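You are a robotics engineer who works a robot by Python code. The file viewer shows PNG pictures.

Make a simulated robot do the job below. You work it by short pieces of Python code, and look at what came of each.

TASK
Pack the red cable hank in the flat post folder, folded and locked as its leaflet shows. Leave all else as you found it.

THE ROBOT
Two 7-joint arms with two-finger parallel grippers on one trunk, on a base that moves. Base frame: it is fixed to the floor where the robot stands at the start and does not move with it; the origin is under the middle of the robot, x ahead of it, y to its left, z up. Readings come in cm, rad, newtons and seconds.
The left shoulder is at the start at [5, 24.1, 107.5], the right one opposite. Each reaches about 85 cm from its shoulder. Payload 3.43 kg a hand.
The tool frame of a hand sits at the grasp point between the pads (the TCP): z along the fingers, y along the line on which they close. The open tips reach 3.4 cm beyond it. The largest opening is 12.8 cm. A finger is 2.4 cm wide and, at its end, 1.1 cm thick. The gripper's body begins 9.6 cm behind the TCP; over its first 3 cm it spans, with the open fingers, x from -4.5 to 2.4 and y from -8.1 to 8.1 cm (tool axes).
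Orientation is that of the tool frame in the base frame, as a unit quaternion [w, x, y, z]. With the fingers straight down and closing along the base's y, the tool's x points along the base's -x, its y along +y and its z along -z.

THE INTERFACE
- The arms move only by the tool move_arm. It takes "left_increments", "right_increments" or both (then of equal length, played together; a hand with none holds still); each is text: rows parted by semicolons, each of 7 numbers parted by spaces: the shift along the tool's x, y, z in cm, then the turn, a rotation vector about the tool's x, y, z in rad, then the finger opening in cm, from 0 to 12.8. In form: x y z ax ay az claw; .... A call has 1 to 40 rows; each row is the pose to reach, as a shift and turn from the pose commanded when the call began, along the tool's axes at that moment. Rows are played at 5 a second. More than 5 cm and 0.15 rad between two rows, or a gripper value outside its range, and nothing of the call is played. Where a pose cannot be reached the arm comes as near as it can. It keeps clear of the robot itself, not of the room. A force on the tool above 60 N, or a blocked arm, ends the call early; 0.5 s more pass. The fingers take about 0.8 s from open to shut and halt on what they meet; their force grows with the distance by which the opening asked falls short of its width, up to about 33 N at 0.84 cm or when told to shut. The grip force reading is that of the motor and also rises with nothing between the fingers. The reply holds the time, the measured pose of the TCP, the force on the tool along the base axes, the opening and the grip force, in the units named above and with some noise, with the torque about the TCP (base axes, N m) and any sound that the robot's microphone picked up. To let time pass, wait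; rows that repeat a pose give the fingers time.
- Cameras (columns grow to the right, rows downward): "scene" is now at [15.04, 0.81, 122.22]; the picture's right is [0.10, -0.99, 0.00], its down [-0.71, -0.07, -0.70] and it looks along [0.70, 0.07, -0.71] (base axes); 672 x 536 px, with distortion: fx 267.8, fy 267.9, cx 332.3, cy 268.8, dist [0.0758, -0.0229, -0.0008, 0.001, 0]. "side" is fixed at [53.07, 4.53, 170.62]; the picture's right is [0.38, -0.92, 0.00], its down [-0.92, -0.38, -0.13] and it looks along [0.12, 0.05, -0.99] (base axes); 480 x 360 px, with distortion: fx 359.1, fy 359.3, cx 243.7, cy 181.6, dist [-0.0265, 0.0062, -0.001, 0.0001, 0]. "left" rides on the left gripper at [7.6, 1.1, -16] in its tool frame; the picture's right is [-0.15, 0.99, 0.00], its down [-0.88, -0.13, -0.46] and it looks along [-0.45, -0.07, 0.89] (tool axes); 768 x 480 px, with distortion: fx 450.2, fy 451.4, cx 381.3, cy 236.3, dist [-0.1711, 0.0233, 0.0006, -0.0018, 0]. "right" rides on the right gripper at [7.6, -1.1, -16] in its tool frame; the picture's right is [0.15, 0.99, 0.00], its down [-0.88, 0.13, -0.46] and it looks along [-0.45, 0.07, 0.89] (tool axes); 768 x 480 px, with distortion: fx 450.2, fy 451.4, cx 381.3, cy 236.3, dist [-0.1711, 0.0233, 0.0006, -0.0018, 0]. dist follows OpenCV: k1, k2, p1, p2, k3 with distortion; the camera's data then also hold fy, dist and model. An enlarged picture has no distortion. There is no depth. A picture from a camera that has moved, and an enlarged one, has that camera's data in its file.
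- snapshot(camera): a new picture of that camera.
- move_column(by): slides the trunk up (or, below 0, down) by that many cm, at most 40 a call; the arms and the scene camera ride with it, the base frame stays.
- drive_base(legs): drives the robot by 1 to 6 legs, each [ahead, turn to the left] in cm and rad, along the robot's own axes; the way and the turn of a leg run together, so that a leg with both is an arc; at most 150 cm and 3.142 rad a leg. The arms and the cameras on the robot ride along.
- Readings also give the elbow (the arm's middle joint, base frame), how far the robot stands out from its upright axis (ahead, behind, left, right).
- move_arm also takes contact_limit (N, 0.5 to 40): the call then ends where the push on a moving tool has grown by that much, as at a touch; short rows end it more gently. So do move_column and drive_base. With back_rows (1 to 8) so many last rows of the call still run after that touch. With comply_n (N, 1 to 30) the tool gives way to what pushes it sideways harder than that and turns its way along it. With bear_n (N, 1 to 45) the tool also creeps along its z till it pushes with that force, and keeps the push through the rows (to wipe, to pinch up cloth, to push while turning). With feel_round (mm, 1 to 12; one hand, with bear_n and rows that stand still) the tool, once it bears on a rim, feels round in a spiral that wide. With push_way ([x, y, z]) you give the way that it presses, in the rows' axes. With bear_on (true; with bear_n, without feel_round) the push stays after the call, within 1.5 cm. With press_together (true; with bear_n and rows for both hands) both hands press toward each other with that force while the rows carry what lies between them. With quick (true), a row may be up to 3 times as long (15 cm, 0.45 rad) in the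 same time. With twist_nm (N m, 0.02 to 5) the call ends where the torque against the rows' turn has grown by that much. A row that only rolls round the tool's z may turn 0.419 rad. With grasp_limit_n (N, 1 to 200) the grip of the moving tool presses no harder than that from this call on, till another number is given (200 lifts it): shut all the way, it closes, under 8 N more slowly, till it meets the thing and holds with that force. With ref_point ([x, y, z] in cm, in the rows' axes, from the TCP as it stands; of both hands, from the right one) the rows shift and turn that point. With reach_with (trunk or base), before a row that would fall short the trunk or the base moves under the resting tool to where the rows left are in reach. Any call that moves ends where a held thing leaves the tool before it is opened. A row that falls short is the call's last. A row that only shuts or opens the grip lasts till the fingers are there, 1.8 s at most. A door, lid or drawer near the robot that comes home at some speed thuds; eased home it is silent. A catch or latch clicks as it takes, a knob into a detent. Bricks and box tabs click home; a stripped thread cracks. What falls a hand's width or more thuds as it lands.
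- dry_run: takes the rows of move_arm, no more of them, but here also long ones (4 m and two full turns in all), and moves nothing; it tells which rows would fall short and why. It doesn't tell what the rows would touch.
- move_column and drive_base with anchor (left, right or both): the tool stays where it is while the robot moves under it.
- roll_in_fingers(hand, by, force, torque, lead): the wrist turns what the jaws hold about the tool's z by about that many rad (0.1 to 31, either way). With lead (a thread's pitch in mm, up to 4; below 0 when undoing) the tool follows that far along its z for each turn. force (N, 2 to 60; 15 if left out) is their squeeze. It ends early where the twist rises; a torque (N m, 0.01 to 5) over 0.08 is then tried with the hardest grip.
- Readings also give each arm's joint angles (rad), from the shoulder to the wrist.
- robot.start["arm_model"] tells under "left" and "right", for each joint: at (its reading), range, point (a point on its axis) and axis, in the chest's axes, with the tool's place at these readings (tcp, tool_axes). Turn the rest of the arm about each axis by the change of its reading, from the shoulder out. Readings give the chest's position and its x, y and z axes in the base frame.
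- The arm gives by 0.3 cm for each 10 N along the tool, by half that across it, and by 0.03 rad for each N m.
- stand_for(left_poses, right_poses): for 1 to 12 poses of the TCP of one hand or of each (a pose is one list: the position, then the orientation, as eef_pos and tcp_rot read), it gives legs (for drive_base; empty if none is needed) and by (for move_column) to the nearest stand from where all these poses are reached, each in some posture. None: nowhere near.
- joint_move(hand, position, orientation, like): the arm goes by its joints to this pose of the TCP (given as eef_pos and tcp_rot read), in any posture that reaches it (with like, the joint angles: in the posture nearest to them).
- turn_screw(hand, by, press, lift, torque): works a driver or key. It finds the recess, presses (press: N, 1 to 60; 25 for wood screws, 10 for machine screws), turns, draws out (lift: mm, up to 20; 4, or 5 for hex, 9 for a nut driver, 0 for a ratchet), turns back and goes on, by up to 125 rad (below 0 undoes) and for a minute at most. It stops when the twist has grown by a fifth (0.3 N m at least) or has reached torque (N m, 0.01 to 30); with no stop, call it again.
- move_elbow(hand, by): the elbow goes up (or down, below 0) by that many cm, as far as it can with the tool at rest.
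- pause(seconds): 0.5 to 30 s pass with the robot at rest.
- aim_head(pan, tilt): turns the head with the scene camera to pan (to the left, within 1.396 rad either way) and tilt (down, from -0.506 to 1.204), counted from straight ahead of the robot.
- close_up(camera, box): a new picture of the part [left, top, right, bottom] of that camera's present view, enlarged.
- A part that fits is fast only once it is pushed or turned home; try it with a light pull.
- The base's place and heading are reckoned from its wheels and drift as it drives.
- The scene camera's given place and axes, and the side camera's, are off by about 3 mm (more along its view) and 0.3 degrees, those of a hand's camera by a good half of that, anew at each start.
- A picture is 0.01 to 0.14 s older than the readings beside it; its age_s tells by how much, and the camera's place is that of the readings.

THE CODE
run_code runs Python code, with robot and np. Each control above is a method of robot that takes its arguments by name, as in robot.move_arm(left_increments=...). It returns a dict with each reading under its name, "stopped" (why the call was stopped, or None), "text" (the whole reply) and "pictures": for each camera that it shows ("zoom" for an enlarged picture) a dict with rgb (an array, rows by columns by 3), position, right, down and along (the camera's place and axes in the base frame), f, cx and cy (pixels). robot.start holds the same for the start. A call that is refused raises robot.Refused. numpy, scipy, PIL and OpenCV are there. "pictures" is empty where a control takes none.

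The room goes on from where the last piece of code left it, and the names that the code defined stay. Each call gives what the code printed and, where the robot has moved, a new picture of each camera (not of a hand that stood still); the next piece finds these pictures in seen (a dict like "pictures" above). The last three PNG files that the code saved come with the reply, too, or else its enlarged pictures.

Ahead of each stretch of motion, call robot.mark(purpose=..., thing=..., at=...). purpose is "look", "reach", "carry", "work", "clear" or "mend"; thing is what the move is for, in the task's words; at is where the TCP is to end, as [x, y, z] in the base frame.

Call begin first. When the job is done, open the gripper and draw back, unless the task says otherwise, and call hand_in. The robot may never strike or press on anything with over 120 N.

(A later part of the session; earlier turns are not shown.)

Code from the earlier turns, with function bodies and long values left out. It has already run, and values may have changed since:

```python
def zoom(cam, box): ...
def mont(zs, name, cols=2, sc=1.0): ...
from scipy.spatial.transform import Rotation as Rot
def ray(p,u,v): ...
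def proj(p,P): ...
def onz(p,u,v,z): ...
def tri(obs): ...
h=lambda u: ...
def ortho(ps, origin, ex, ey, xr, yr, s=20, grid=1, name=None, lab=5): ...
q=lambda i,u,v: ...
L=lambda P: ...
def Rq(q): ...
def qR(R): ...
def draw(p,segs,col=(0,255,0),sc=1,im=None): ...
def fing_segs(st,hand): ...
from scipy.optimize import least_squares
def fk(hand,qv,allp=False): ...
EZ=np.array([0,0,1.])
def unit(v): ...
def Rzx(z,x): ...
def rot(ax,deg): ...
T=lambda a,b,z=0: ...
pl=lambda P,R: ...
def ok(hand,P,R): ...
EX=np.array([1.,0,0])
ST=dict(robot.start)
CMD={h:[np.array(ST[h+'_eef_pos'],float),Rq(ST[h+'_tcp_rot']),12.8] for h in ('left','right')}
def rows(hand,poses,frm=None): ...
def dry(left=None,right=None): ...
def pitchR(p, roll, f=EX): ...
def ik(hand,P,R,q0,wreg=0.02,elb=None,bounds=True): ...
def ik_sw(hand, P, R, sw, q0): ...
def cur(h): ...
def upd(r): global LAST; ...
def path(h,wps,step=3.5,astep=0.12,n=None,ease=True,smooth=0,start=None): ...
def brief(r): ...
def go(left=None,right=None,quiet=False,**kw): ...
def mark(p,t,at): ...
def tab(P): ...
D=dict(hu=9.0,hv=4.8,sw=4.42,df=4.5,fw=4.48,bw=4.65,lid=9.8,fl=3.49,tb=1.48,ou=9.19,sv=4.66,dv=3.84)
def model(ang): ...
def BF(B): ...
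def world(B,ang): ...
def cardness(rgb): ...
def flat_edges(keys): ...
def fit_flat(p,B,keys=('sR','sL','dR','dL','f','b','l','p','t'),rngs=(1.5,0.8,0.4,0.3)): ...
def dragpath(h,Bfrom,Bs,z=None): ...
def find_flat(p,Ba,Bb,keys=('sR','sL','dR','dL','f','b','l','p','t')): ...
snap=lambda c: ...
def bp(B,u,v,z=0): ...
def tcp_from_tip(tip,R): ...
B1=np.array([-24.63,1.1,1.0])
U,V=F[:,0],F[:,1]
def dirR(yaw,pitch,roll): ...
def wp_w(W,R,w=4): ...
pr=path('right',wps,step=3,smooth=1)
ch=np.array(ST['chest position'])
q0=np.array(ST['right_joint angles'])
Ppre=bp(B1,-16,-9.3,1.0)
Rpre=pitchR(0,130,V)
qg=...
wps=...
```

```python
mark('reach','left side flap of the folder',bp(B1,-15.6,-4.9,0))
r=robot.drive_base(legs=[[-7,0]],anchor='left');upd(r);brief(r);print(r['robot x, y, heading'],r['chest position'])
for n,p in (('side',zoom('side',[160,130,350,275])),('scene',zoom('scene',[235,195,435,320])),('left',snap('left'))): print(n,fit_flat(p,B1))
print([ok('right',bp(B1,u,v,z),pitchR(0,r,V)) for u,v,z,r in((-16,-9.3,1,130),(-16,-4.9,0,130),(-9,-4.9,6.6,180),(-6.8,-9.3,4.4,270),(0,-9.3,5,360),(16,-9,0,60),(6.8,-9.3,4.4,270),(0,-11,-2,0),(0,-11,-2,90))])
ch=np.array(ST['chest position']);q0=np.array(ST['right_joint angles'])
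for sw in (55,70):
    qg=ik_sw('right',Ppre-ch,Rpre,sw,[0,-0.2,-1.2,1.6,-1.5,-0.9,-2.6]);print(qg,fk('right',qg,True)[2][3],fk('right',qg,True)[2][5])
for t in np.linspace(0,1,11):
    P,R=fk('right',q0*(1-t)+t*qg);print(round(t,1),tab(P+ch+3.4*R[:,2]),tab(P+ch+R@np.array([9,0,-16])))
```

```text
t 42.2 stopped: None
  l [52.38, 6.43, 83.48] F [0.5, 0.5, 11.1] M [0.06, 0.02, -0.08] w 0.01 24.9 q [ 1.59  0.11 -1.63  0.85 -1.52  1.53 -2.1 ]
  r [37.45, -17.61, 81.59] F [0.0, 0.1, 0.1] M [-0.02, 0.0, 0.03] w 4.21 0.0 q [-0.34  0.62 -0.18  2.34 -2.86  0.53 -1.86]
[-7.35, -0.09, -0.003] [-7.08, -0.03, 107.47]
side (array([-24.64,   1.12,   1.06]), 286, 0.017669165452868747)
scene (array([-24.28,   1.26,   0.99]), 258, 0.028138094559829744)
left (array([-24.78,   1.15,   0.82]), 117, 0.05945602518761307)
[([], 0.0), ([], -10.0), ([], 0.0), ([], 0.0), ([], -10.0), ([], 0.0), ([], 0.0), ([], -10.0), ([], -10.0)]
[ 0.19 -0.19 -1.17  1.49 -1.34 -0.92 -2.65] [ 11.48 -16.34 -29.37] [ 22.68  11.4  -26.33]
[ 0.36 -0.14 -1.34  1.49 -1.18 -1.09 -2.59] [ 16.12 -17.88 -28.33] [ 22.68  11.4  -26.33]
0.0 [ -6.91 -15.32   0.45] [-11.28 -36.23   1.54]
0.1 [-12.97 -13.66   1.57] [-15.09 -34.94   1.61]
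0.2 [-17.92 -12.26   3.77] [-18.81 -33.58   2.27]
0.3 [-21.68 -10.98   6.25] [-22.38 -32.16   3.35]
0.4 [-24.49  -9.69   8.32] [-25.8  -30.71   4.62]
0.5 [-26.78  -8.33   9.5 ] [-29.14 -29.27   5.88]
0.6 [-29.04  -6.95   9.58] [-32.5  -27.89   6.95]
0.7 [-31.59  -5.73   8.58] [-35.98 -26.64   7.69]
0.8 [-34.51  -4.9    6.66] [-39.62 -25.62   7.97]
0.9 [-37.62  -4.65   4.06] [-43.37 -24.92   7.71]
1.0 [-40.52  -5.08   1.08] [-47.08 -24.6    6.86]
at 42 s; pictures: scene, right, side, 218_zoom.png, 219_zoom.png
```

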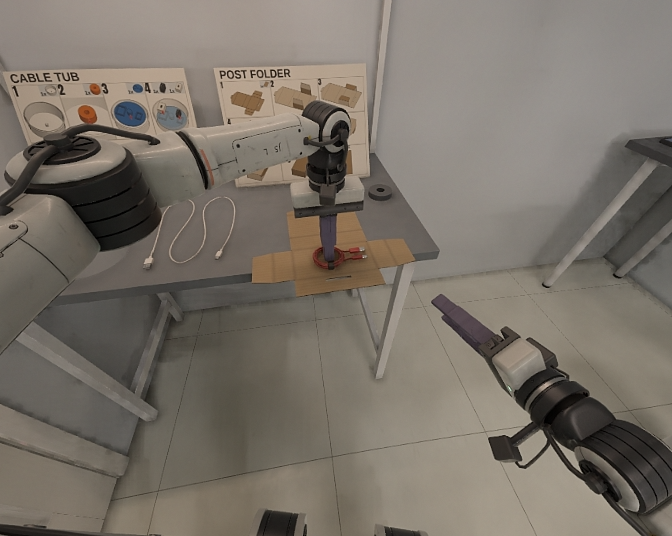

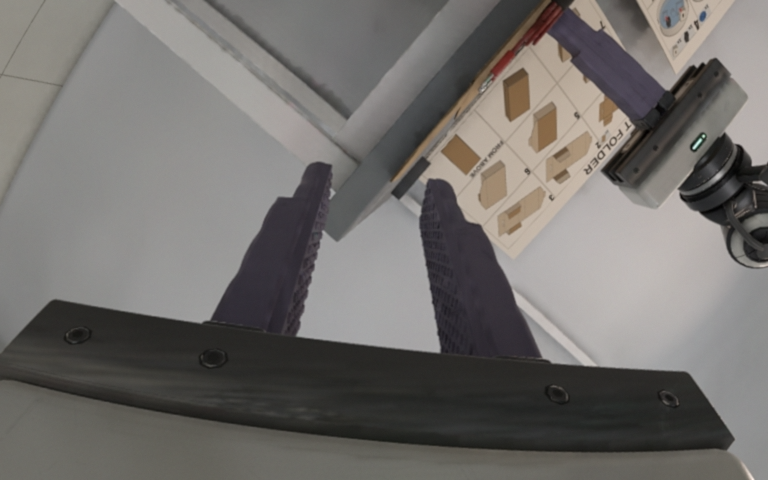

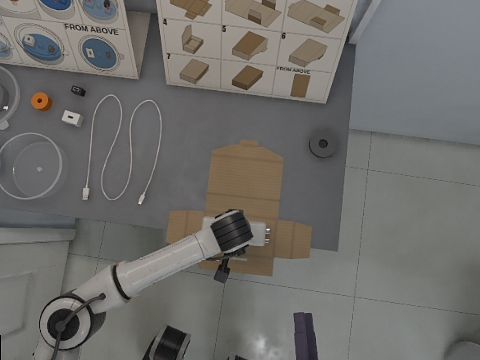

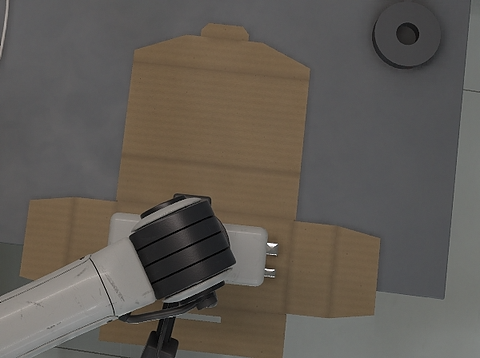

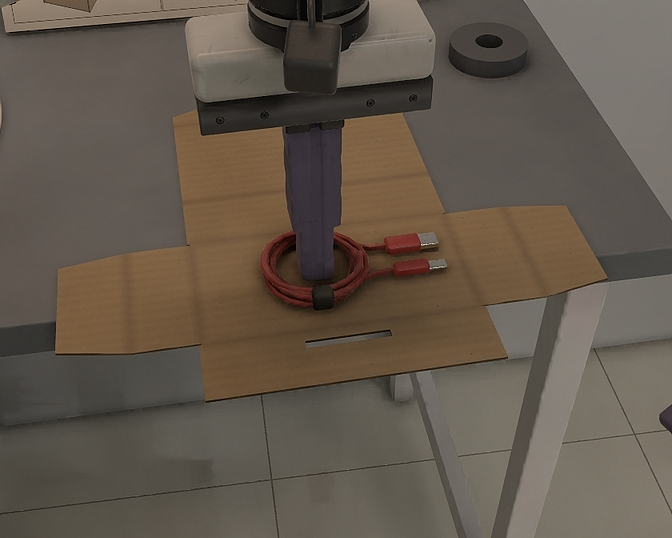

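```python
B1=np.array([-24.52,1.16,1.0]);o,F=BF(B1);U,V=F[:,0],F[:,1]
Ppre=bp(B1,-15.9,-9.3,0.3);Rpre=pitchR(0,125,V)
qg=ik_sw('right',Ppre-ch,Rpre,70,qg);print(qg)
r=robot.joint_move(hand='right',position=[float(x) for x in Ppre],orientation=qR(Rpre),like=[float(x) for x in qg]);upd(r);brief(r)
def fork_side(s,th1,th2,lead=0,w=0.6,v=-1.55,r=2.2,roll=None,off=0):
    # s=-1 left, +1 right
    a=np.radians(th1);b=np.radians(th1+th2)
    u=D['hu']+D['sw']*np.cos(a)+r*np.cos(b)-off*np.sin(b);z=D['sw']*np.sin(a)+r*np.sin(b)+off*np.cos(b)
    ro=th1+th2+lead if roll is None else roll
    return (bp(B1,s*u,v-3.4,z),pitchR(0,90-s*ro,V),w)
test=[fork_side(-1,0,0,roll=35,w=4),fork_side(-1,45,0),fork_side(-1,110,0),fork_side(-1,90,45),fork_side(-1,90,135),fork_side(-1,90,90),fork_side(-1,90,90,v=-5.5)]
print(dry(right=test))
```

```text
[ 0.35 -0.13 -1.34  1.47 -1.2  -1.08 -2.66]
t 45.1 stopped: None
  l [52.38, 6.42, 83.48] F [0.6, 1.2, 10.7] M [0.04, -0.01, -0.02] w 0.01 24.9 q [ 1.59  0.11 -1.63  0.85 -1.52  1.53 -2.1 ]
  r [38.3, 17.87, 80.35] F [-0.2, -0.6, -0.4] M [-0.01, 0.04, -0.01] w 4.21 0.0 q [ 0.36 -0.13 -1.34  1.47 -1.2  -1.09 -2.65]
right hand would fall short: row 5, 6 (row 5: the arm would meet the robot's body; short by 1.0 cm and 1.553 rad; another posture of the arm reaches the last pose; with reach_with the robot looks for a place from which the rows are in reach)
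at 45 s; pictures: scene, right, side
```

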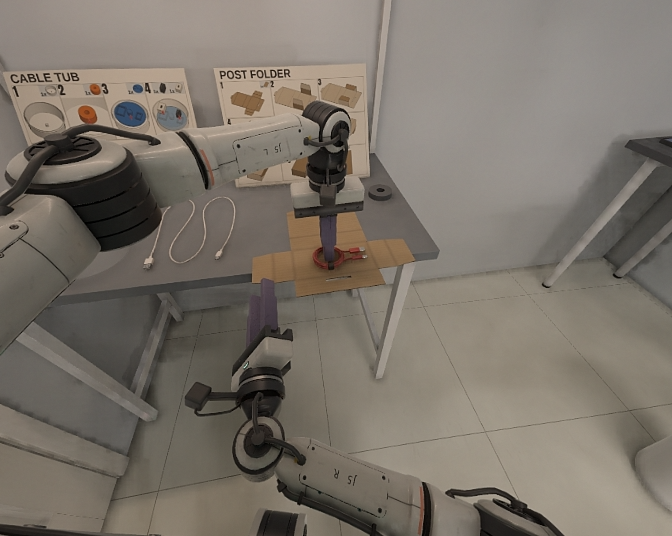

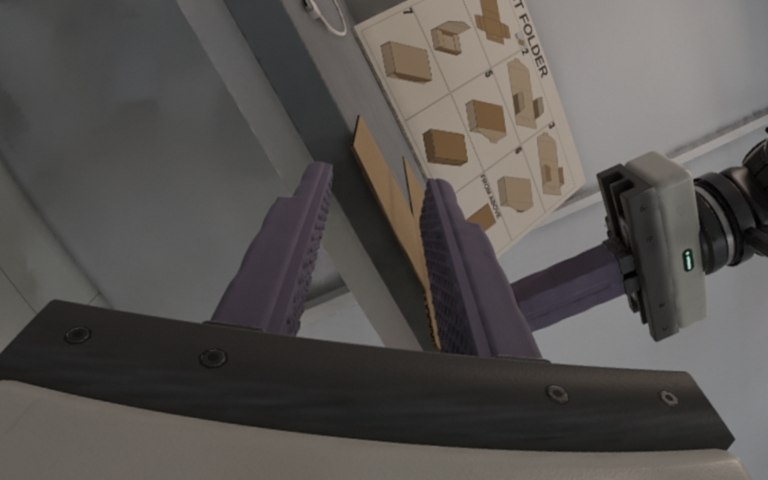

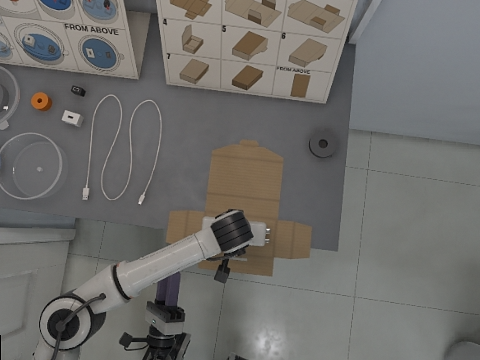

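```python
for du,dv in ((-1,0),(-2,0),(-3,0),(-4,0),(0,-1),(0,-2),(0,-3),(-1,-1),(-1,-2)):
    t=[(P+du*U+dv*V,R,w) for P,R,w in test]
    print(du,dv,dry(right=t)[:140])
```

```text
-1 0 right hand would fall short: row 5, 6 (row 5: the arm would meet the robot's body; short by 1.1 cm and 1.588 rad; another posture of the arm
-2 0 right hand would fall short: row 5, 6 (row 5: the arm would meet the robot's body; short by 1.1 cm and 1.641 rad; another posture of the arm
-3 0 right hand would fall short: row 5, 6 (row 5: the arm would meet the robot's body; short by 1.1 cm and 1.693 rad; another posture of the arm
-4 0 right hand would fall short: row 5, 6 (row 5: the arm would meet the robot's body; short by 1.1 cm and 1.745 rad; another posture of the arm
0 -1 right hand would fall short: row 5, 6 (row 5: the arm would meet the robot's body; short by 1.0 cm and 1.553 rad; another posture of the arm
0 -2 right hand would fall short: row 5, 6 (row 5: the arm would meet the robot's body; short by 1.0 cm and 1.553 rad; another posture of the arm
0 -3 right hand would fall short: row 5, 6 (row 5: the arm would meet the robot's body; short by 1.0 cm and 1.553 rad; another posture of the arm
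-1 -1 right hand would fall short: row 5, 6 (row 5: the arm would meet the robot's body; short by 1.1 cm and 1.588 rad; another posture of the arm
-1 -2 right hand would fall short: row 5, 6 (row 5: the arm would meet the robot's body; short by 1.1 cm and 1.588 rad; another posture of the arm
at 45 s; pictures: scene, side
```

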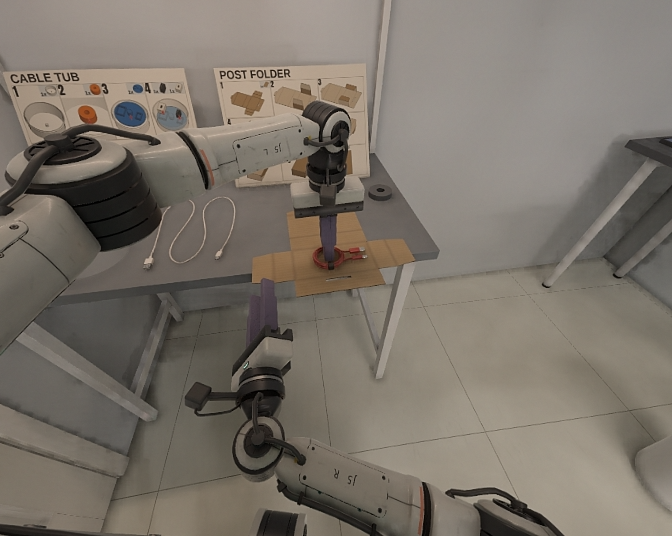

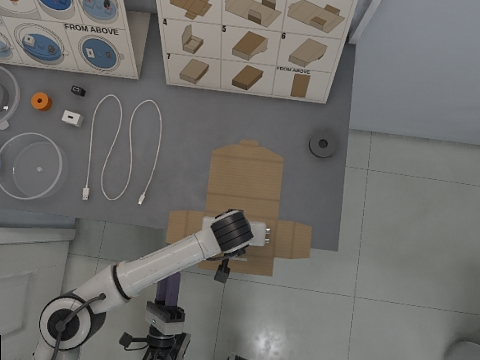

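```python
def side_rows1(s,o1):
    out=[]
    for th in np.linspace(0,o1,15)[1:]:
        ro=max(th+8,35+th*0.45);mis=np.radians(ro-th)
        w=max(0.6,(2.4*np.sin(mis)+0.15)/np.cos(mis)+0.1+max(0,(35-th))*0.04)
        out.append(fork_side(s,th,0,roll=ro,w=w))
    return out
def side_rows2(s,o1,o2,n=20):
    return [fork_side(s,90+(o1-90)*max(0,1-t*2.5),o2*t,lead=8) for t in np.linspace(0,1,n+1)[1:]]
ent=path('right',[fork_side(-1,0,0,roll=35,w=3.4)],step=1.5)
print(len(ent),dry(right=ent+side_rows1(-1,105)+side_rows2(-1,105,120)))
for dz in (3,6,10):
    print(dz,dry(right=[(P+dz*EZ,R,w) for P,R,w in ent+side_rows1(-1,105)+side_rows2(-1,105,120)]))
print(ST['right_elbow'])
```

```text
5 right hand would fall short: row 39 (row 39: the arm would meet the robot's body; short by 0.1 cm and 1.658 rad; another posture of the arm reaches the last pose; with reach_with the robot looks for a place from which the rows are in reach)
3 right hand would fall short: row 39 (row 39: the arm would meet the robot's body; short by 0.1 cm and 1.658 rad; another posture of the arm reaches the last pose; with reach_with the robot looks for a place from which the rows are in reach)
6 right hand would fall short: row 39 (row 39: the arm would meet the robot's body; short by 0.1 cm and 1.658 rad; another posture of the arm reaches the last pose; with reach_with the robot looks for a place from which the rows are in reach)
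10 right hand would fall short: row 39 (row 39: the arm would meet the robot's body; short by 0.1 cm and 1.658 rad; another posture of the arm reaches the last pose; with reach_with the robot looks for a place from which the rows are in reach)
[9.12, -18.27, 79.26]
at 45 s; pictures: scene, side
```

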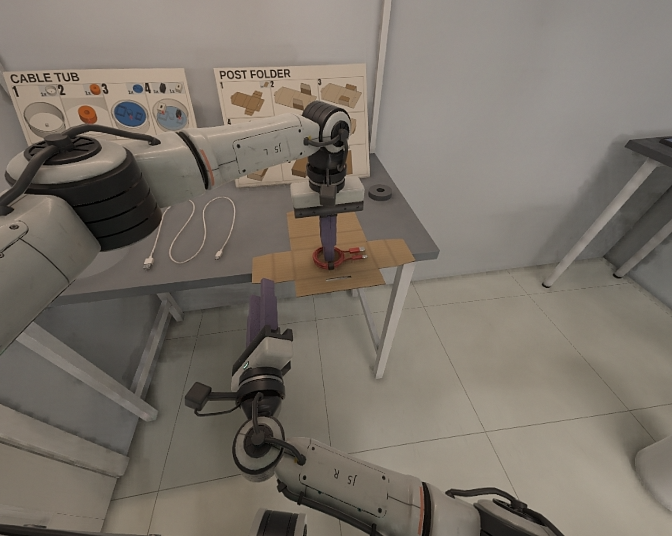

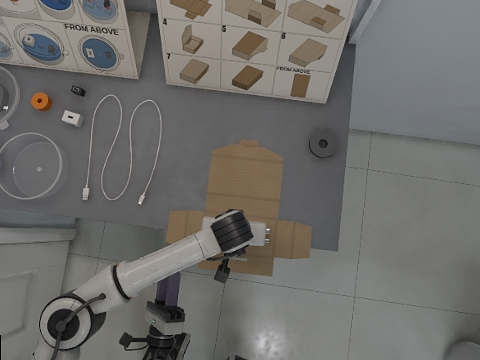

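```python
def rows(hand,poses,frm=None):
    P0,R0,_=frm or CMD[hand]
    out=[];prev=np.zeros(3)
    for P,R,w in poses:
        d=R0.T@(np.array(P)-P0);rv=Rot.from_matrix(R0.T@R).as_rotvec();n=np.linalg.norm(rv)
        if n>1e-6:
            alt=rv/n*(n-2*np.pi)
            if np.linalg.norm(alt-prev)<np.linalg.norm(rv-prev): rv=alt
        prev=rv
        out.append(' '.join('%.4f'%x for x in list(d)+list(rv)+[w]))
    return '; '.join(out)
print(dry(right=ent+side_rows1(-1,105)+side_rows2(-1,105,130)))
go(right=path('right',[fork_side(-1,0,0,roll=35,w=3.4,v=-1.65)],step=1.2),contact_limit=6)
print(tab(cur('right')[0]+3.4*cur('right')[1][:,2]))
if LAST['stopped'] is None:
    rr=side_rows1(-1,100)
    mark('work','left side wall of the folder',rr[-1][0])
    go(right=rr)
z=zoom('scene',[255,215,385,320])
```

```text
every row is in reach
t 47.4 stopped: None
  > right joints allow a turn about the tool's z of: [0.349, -0.873]
  l [52.38, 6.41, 83.48] F [0.2, 1.3, 10.3] M [0.06, 0.03, 0.02] w 0.01 25.1 q [ 1.59  0.11 -1.63  0.85 -1.52  1.53 -2.1 ]
  r [42.46, 18.7, 80.42] F [1.0, -0.9, 0.0] M [-0.01, 0.01, 0.03] w 3.53 0.0 q [ 0.48 -0.17 -1.35  1.34 -1.11 -1.06 -2.58]
[-40.08  -0.83   0.35]
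t 50.5 stopped: None
  > right joints allow a turn about the tool's z of: [0.0, -2.618]
  l [52.37, 6.4, 83.48] F [1.3, 1.4, 10.1] M [0.02, 0.02, 0.01] w 0.01 25.3 q [ 1.59  0.11 -1.63  0.85 -1.52  1.53 -2.1 ]
  r [44.84, 11.18, 86.51] F [-0.3, 0.3, 0.1] M [0.03, -0.01, -0.01] w 0.81 0.2 q [ 0.3  -0.06 -1.01  1.7  -1.02 -0.84 -1.7 ]
at 50 s; pictures: scene, right, side, 252_zoom.png
```

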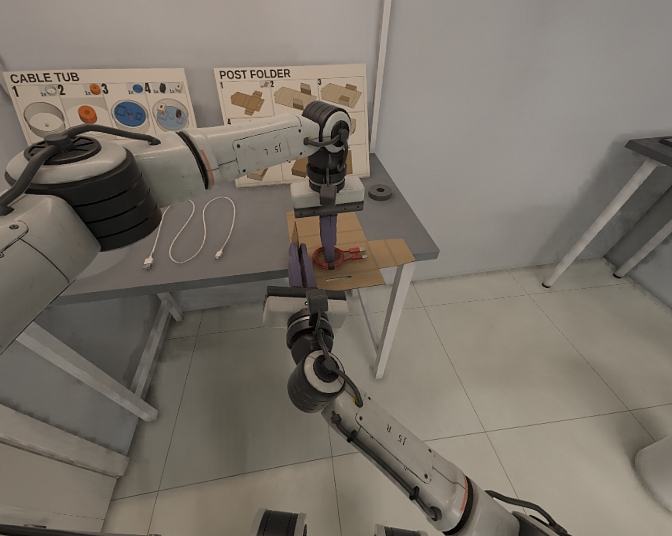

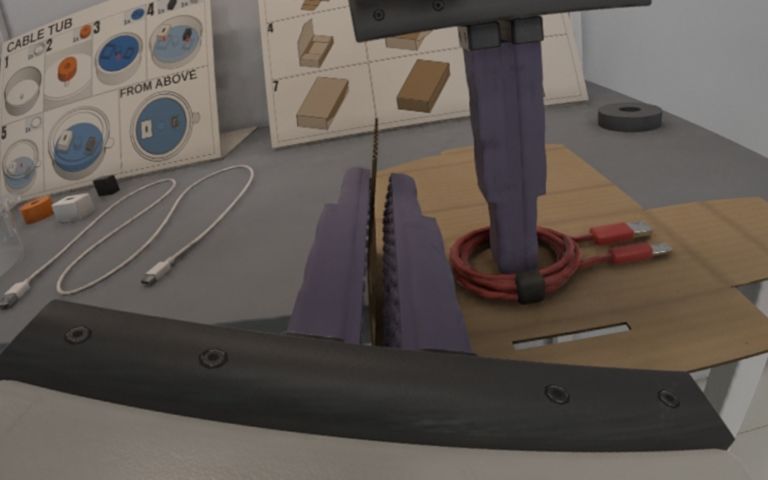

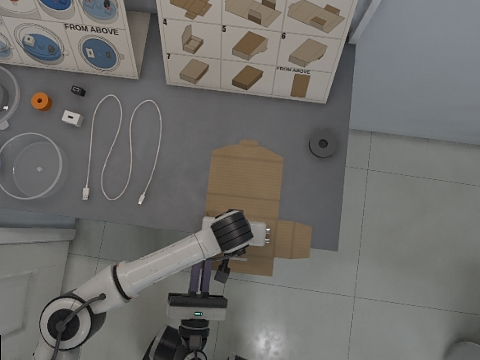

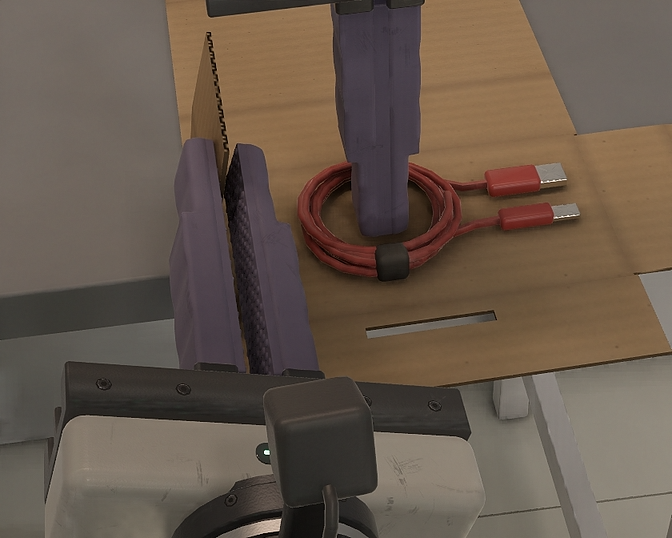

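```python
def overlay(p,B,ang,sc=1,keys=None):
    W=world(B,ang);return draw(p,[v for k,v in W.items() if keys is None or k in keys],sc=sc)
def fit_ang(obs,B,ang,free,freeB=False):
    # obs: (picture, panel key, vertex index, u, v)
    def f(x):
        a=dict(ang);a.update(zip(free,x));W=world(x[len(free):] if freeB else B,a)
        return np.concatenate([(proj(p,W[k][i])[0]-[u,v])*np.linalg.norm(W[k][i]-p['position'])/p['f'] for p,k,i,u,v in obs])
    s=least_squares(f,[ang.get(k,0) for k in free]+(list(B) if freeB else []));return s.x,s.fun
print(fit_ang([(z,'dL',2,209,32),(seen['right'],'dL',2,376,119)],B1,{'sL':95},['sL']))
go(right=path('right',[fork_side(-1,82,0,w=5.0,v=-1.65)],n=5))
z=zoom('scene',[255,215,385,320]);pr_=snap('right')
mont([overlay(z,B1,{'sL':80}),overlay(pr_,B1,{'sL':80},keys=('sL','dL'))],'a.png')
```

```text
(array([100.46]), array([-0.26,  0.13,  0.26, -0.26]))
t 52.4 stopped: None
  > right joints allow a turn about the tool's z of: [0.349, -2.094]
  l [52.37, 6.39, 83.48] F [0.4, 1.2, 11.7] M [-0.01, -0.01, -0.01] w 0.01 25.3 q [ 1.59  0.11 -1.63  0.85 -1.52  1.53 -2.1 ]
  r [44.2, 13.32, 86.72] F [0.6, 0.4, 0.1] M [0.01, 0.0, -0.04] w 4.98 0.4 q [ 0.39 -0.07 -1.12  1.66 -1.   -0.95 -2.1 ]
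at 52 s; pictures: scene, right, side, a.png
```

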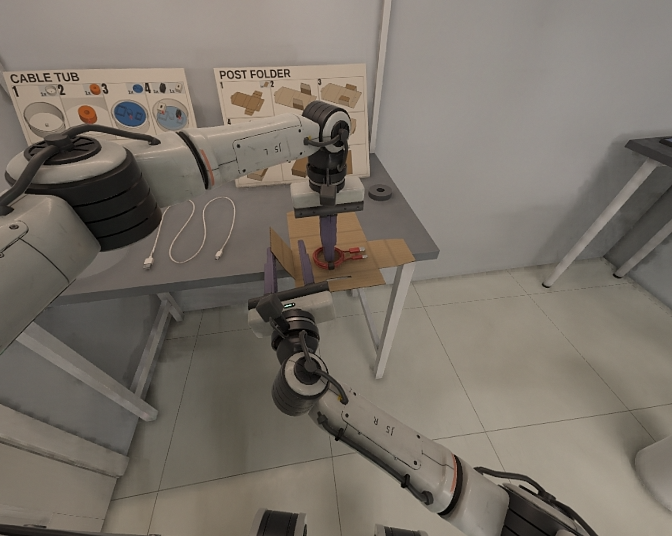

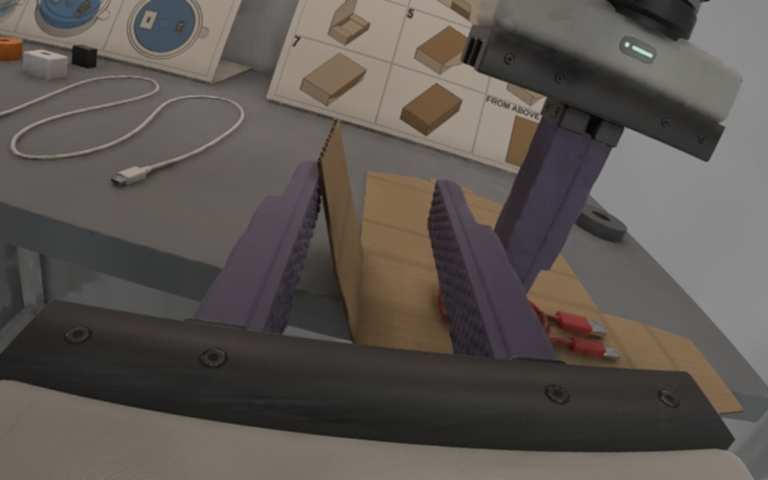

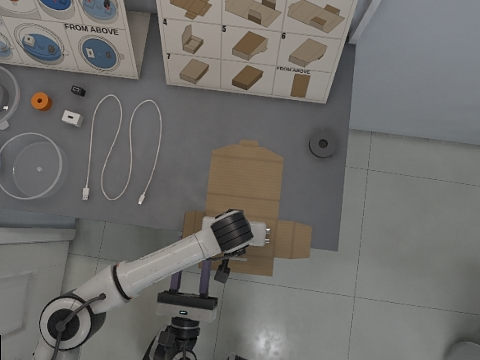

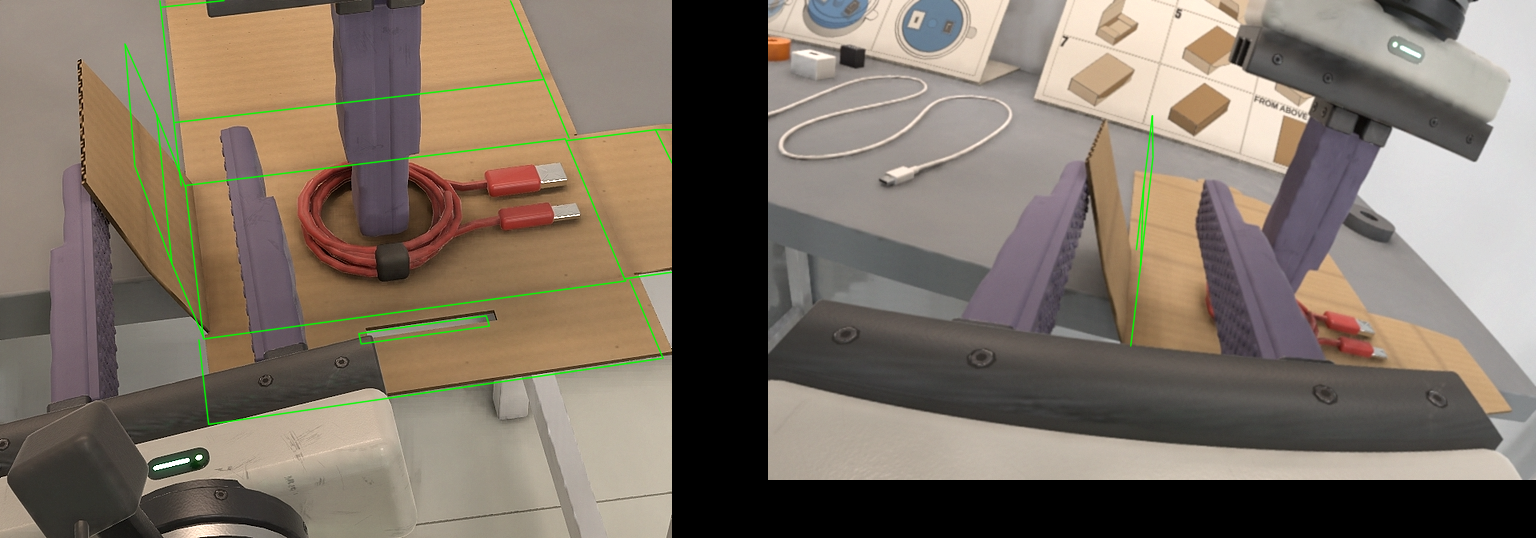

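```python
print(fit_ang([(z,'dL',2,80,60),(z,'dL',1,84,181),(pr_,'dL',2,336,120),(pr_,'dL',1,319,161)],B1,{'sL':70},['sL']))
a=zoom('right',[270,110,430,260]);b=zoom('left',[480,0,768,260]);c=zoom('scene',[255,235,300,275]);d=zoom('side',[165,235,225,285])
mont([a,b,c,d],'a.png')
```

```text
(array([65.16]), array([-0.31,  0.14, -0.27,  0.23,  0.34, -0.24,  0.28, -0.14]))
at 52 s; pictures: a.png
```

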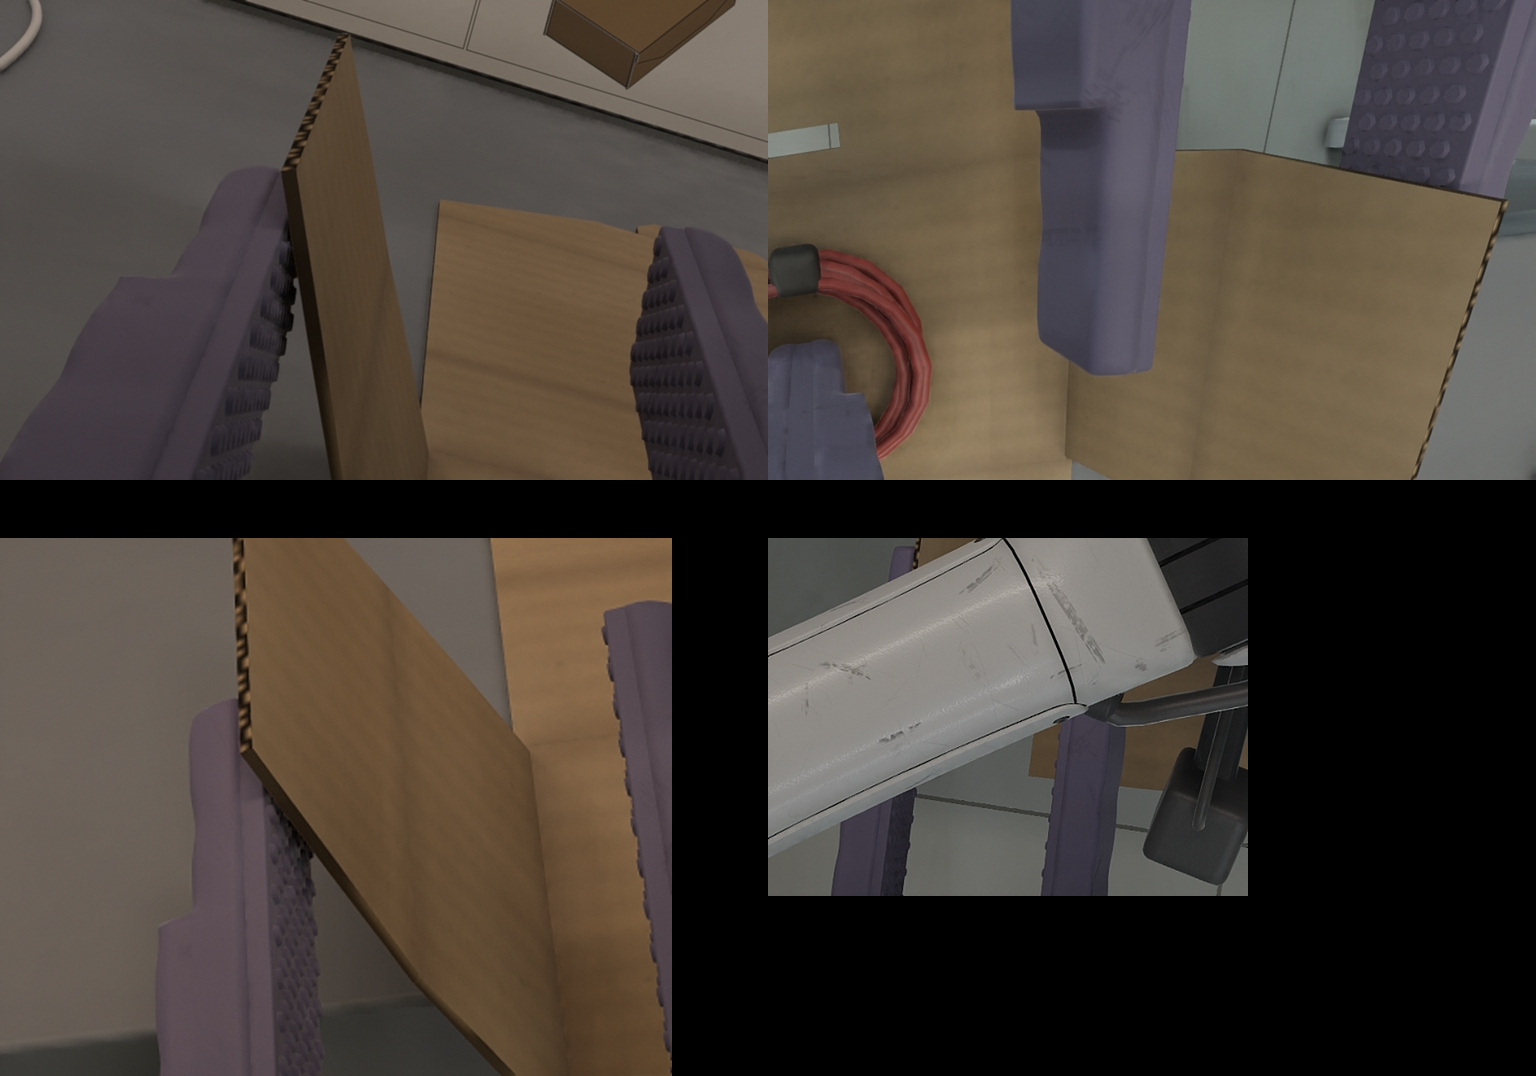

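```python
go(right=path('right',[fork_side(-1,64,0,w=5.0,v=-1.65)],n=4))
z=zoom('scene',[245,215,375,320]);pr_=snap('right')
print(fit_flat(pr_,B1,keys=('sR','dR','f','b','l','p','t')))
mont([overlay(z,B1,{'sL':60}),overlay(pr_,B1,{'sL':60})],'a.png')
```

```text
t 53.6 stopped: None
  > right joints allow a turn about the tool's z of: [0.698, -1.571]
  l [52.37, 6.39, 83.48] F [1.0, 0.5, 10.7] M [0.04, 0.02, 0.01] w 0.01 25.0 q [ 1.59  0.11 -1.63  0.85 -1.52  1.53 -2.1 ]
  r [43.56, 15.16, 85.99] F [-0.9, -0.3, -0.1] M [0.0, -0.02, 0.0] w 5.0 0.1 q [ 0.44 -0.09 -1.2   1.6  -1.01 -1.02 -2.33]
(array([-24.98,   0.43,   1.09]), 31, 0.005154732243158697)
at 54 s; pictures: scene, right, side, a.png
```

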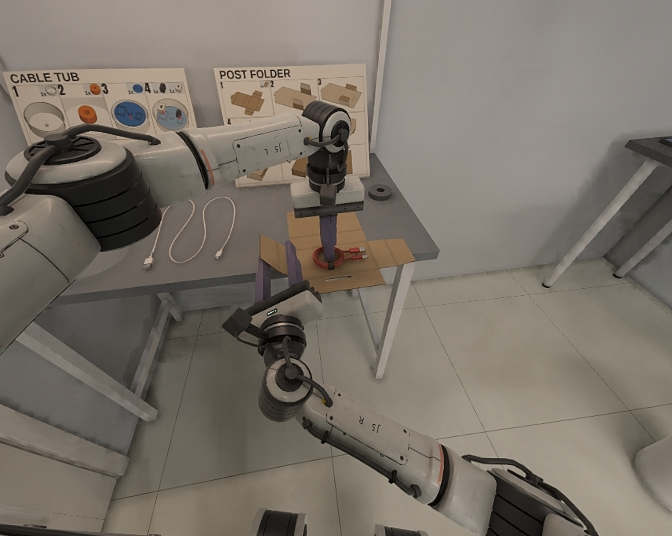

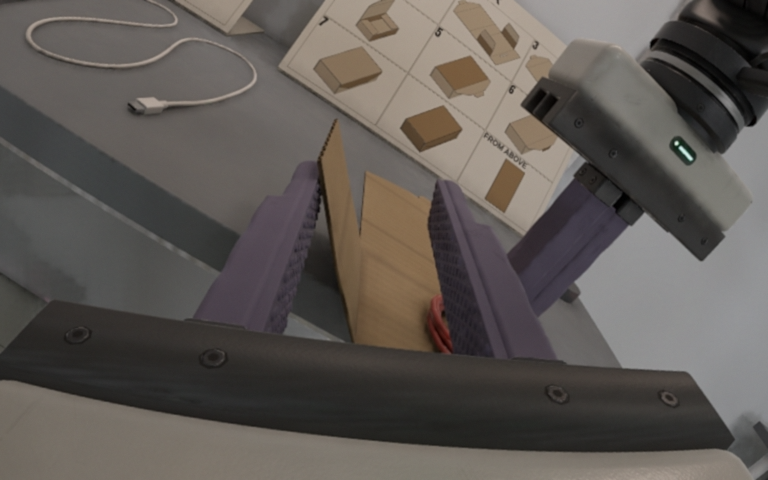

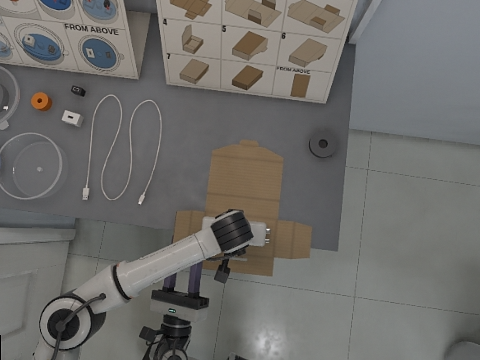

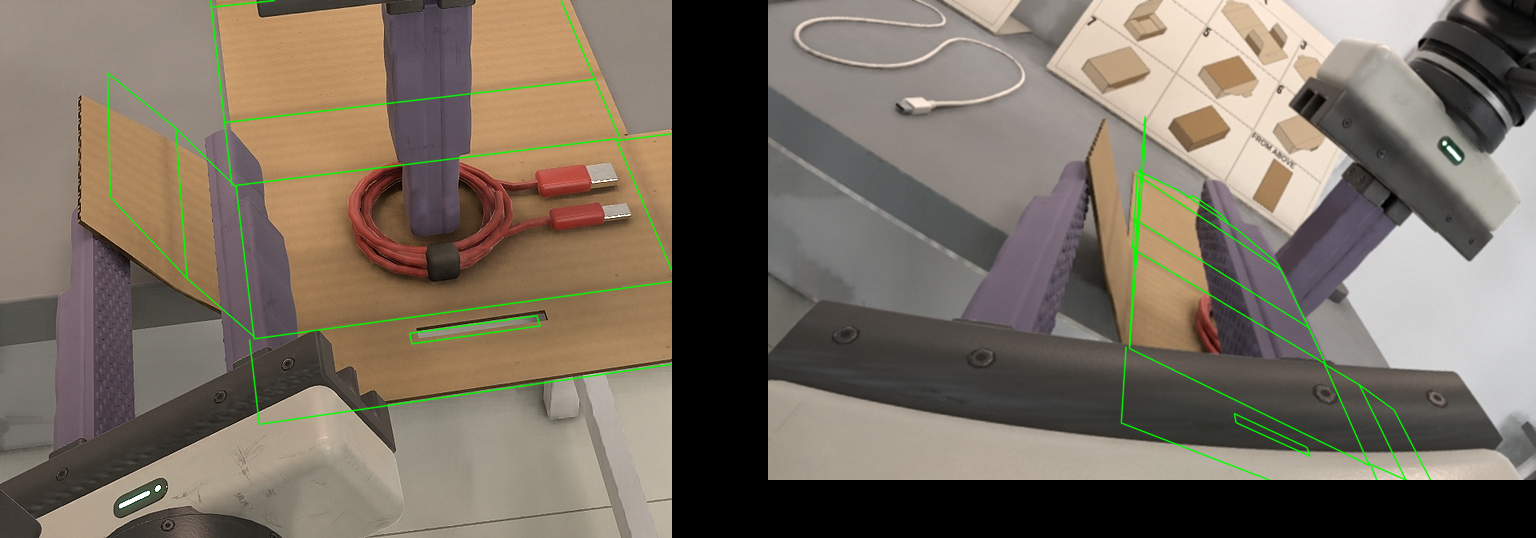

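```python
go(right=path('right',[fork_side(-1,48,0,w=5.0,v=-1.65),fork_side(-1,32,0,roll=35,w=5.0,v=-1.65)],n=6))
z=zoom('scene',[240,215,370,320]);pr_=snap('right')
mont([overlay(z,B1,{'sL':30}),overlay(pr_,B1,{'sL':30})],'a.png')
```

```text
t 55.3 stopped: None
  > right joints allow a turn about the tool's z of: [0.524, -1.047]
  l [52.37, 6.39, 83.48] F [0.6, 1.1, 10.5] M [0.04, -0.04, 0.01] w 0.01 25.0 q [ 1.59  0.11 -1.63  0.85 -1.51  1.53 -2.1 ]
  r [42.74, 17.78, 83.87] F [-0.5, -0.3, 0.2] M [0.0, 0.01, 0.01] w 5.0 0.0 q [ 0.51 -0.14 -1.32  1.47 -1.02 -1.09 -2.69]
at 55 s; pictures: scene, right, side, a.png
```

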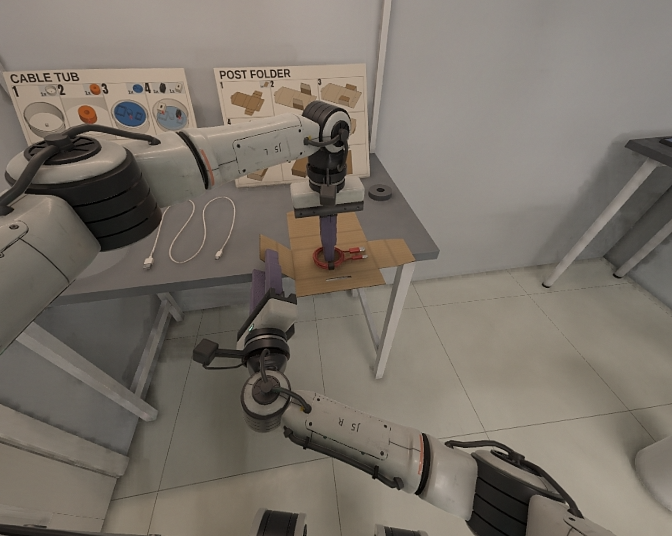

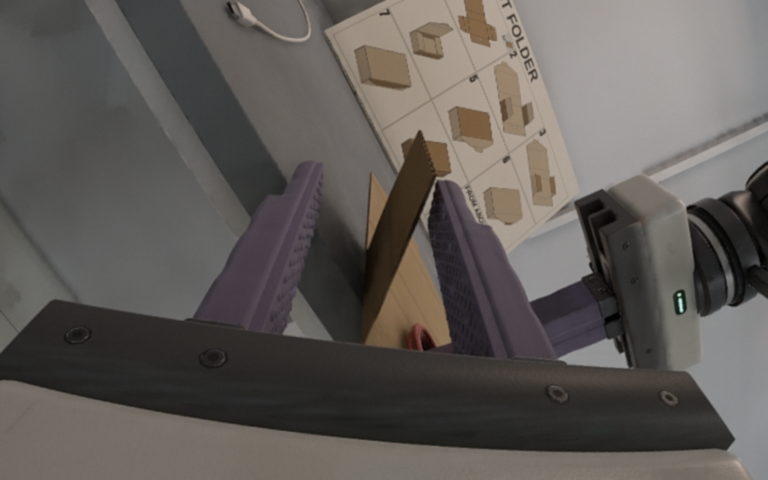

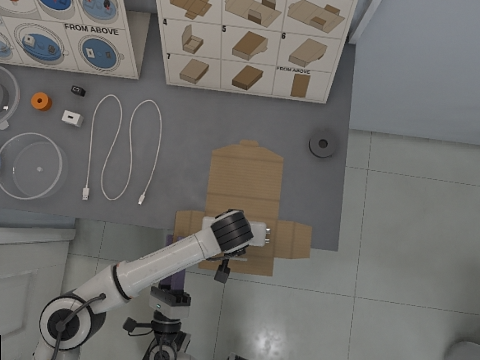

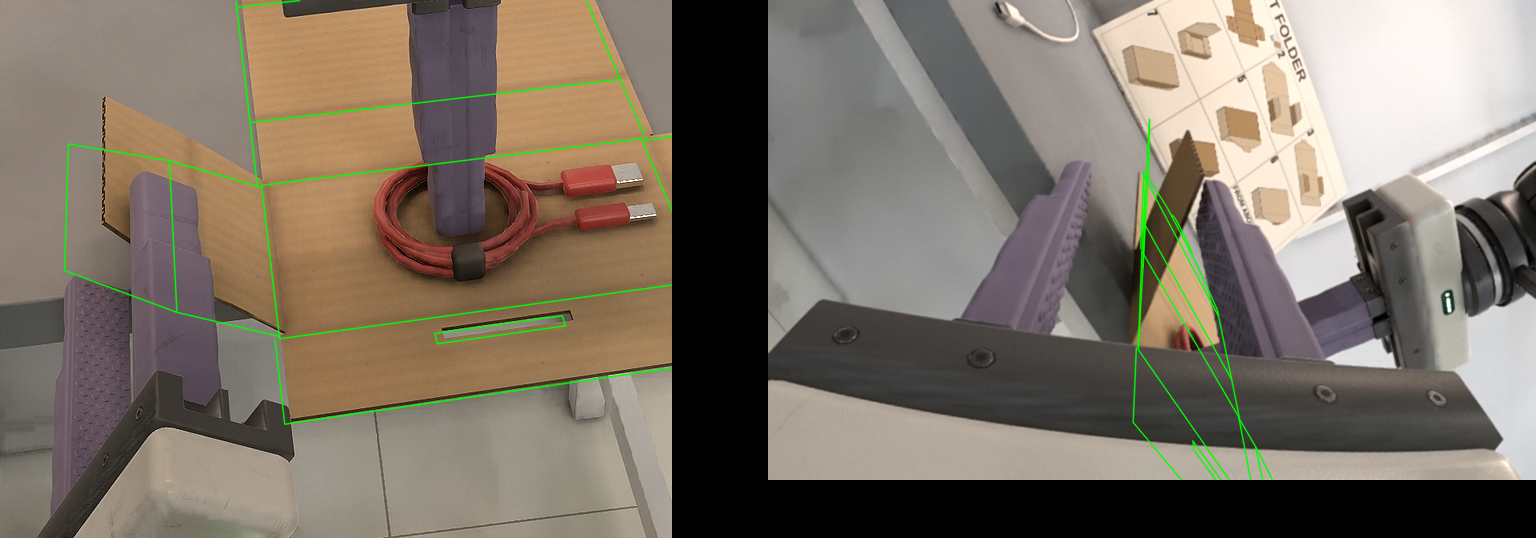

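```python
print(fit_ang([(z,'dL',2,104,97),(z,'dL',1,104,223),(pr_,'dL',2,419,131),(pr_,'dL',1,436,176)],B1,{'sL':50},['sL']))
Bs=B1.copy()
B1=np.array([-24.78,1.12,1.0])
vv=-1.7
wps=[fork_side(-1,50,0,w=3,v=vv),fork_side(-1,75,0,w=1.3,v=vv),fork_side(-1,100,-5,w=1.3,v=vv),fork_side(-1,125,-15,w=1.3,v=vv,off=0.3,lead=10),fork_side(-1,145,-28,w=1.3,v=vv,lead=22)]
rr=path('right',wps,step=1.0,astep=0.13)
print(len(rr),dry(right=rr))
mark('work','left side wall of the folder',rr[-1][0])
if dry(right=rr).startswith('every'):
    go(right=rr)
    z=zoom('scene',[255,215,385,320]);pr_=snap('right');pl2=snap('left')
    A={'sL':145,'dL':-28}
    mont([overlay(z,Bs+[.25,.15,0],A),overlay(pr_,B1,A,keys=('sL','dL')),overlay(pl2,B1,A,keys=('sL','dL'))],'a.png')
```

```text
(array([46.74]), array([-0.29,  0.17, -0.29,  0.13,  0.42, -0.16,  0.29, -0.13]))
16 every row is in reach
t 58.8 stopped: None
  > right joints allow a turn about the tool's z of: [0.0, -3.316]
  l [52.37, 6.38, 83.48] F [0.9, 1.1, 10.4] M [0.05, 0.02, 0.0] w 0.01 25.5 q [ 1.59  0.11 -1.63  0.85 -1.51  1.53 -2.1 ]
  r [45.56, 8.05, 84.51] F [-0.1, 0.3, 0.7] M [-0.05, -0.01, 0.03] w 1.35 0.2 q [ 0.23 -0.01 -0.93  1.73 -1.04 -0.73 -1.16]
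at 59 s; pictures: scene, right, side, a.png
```

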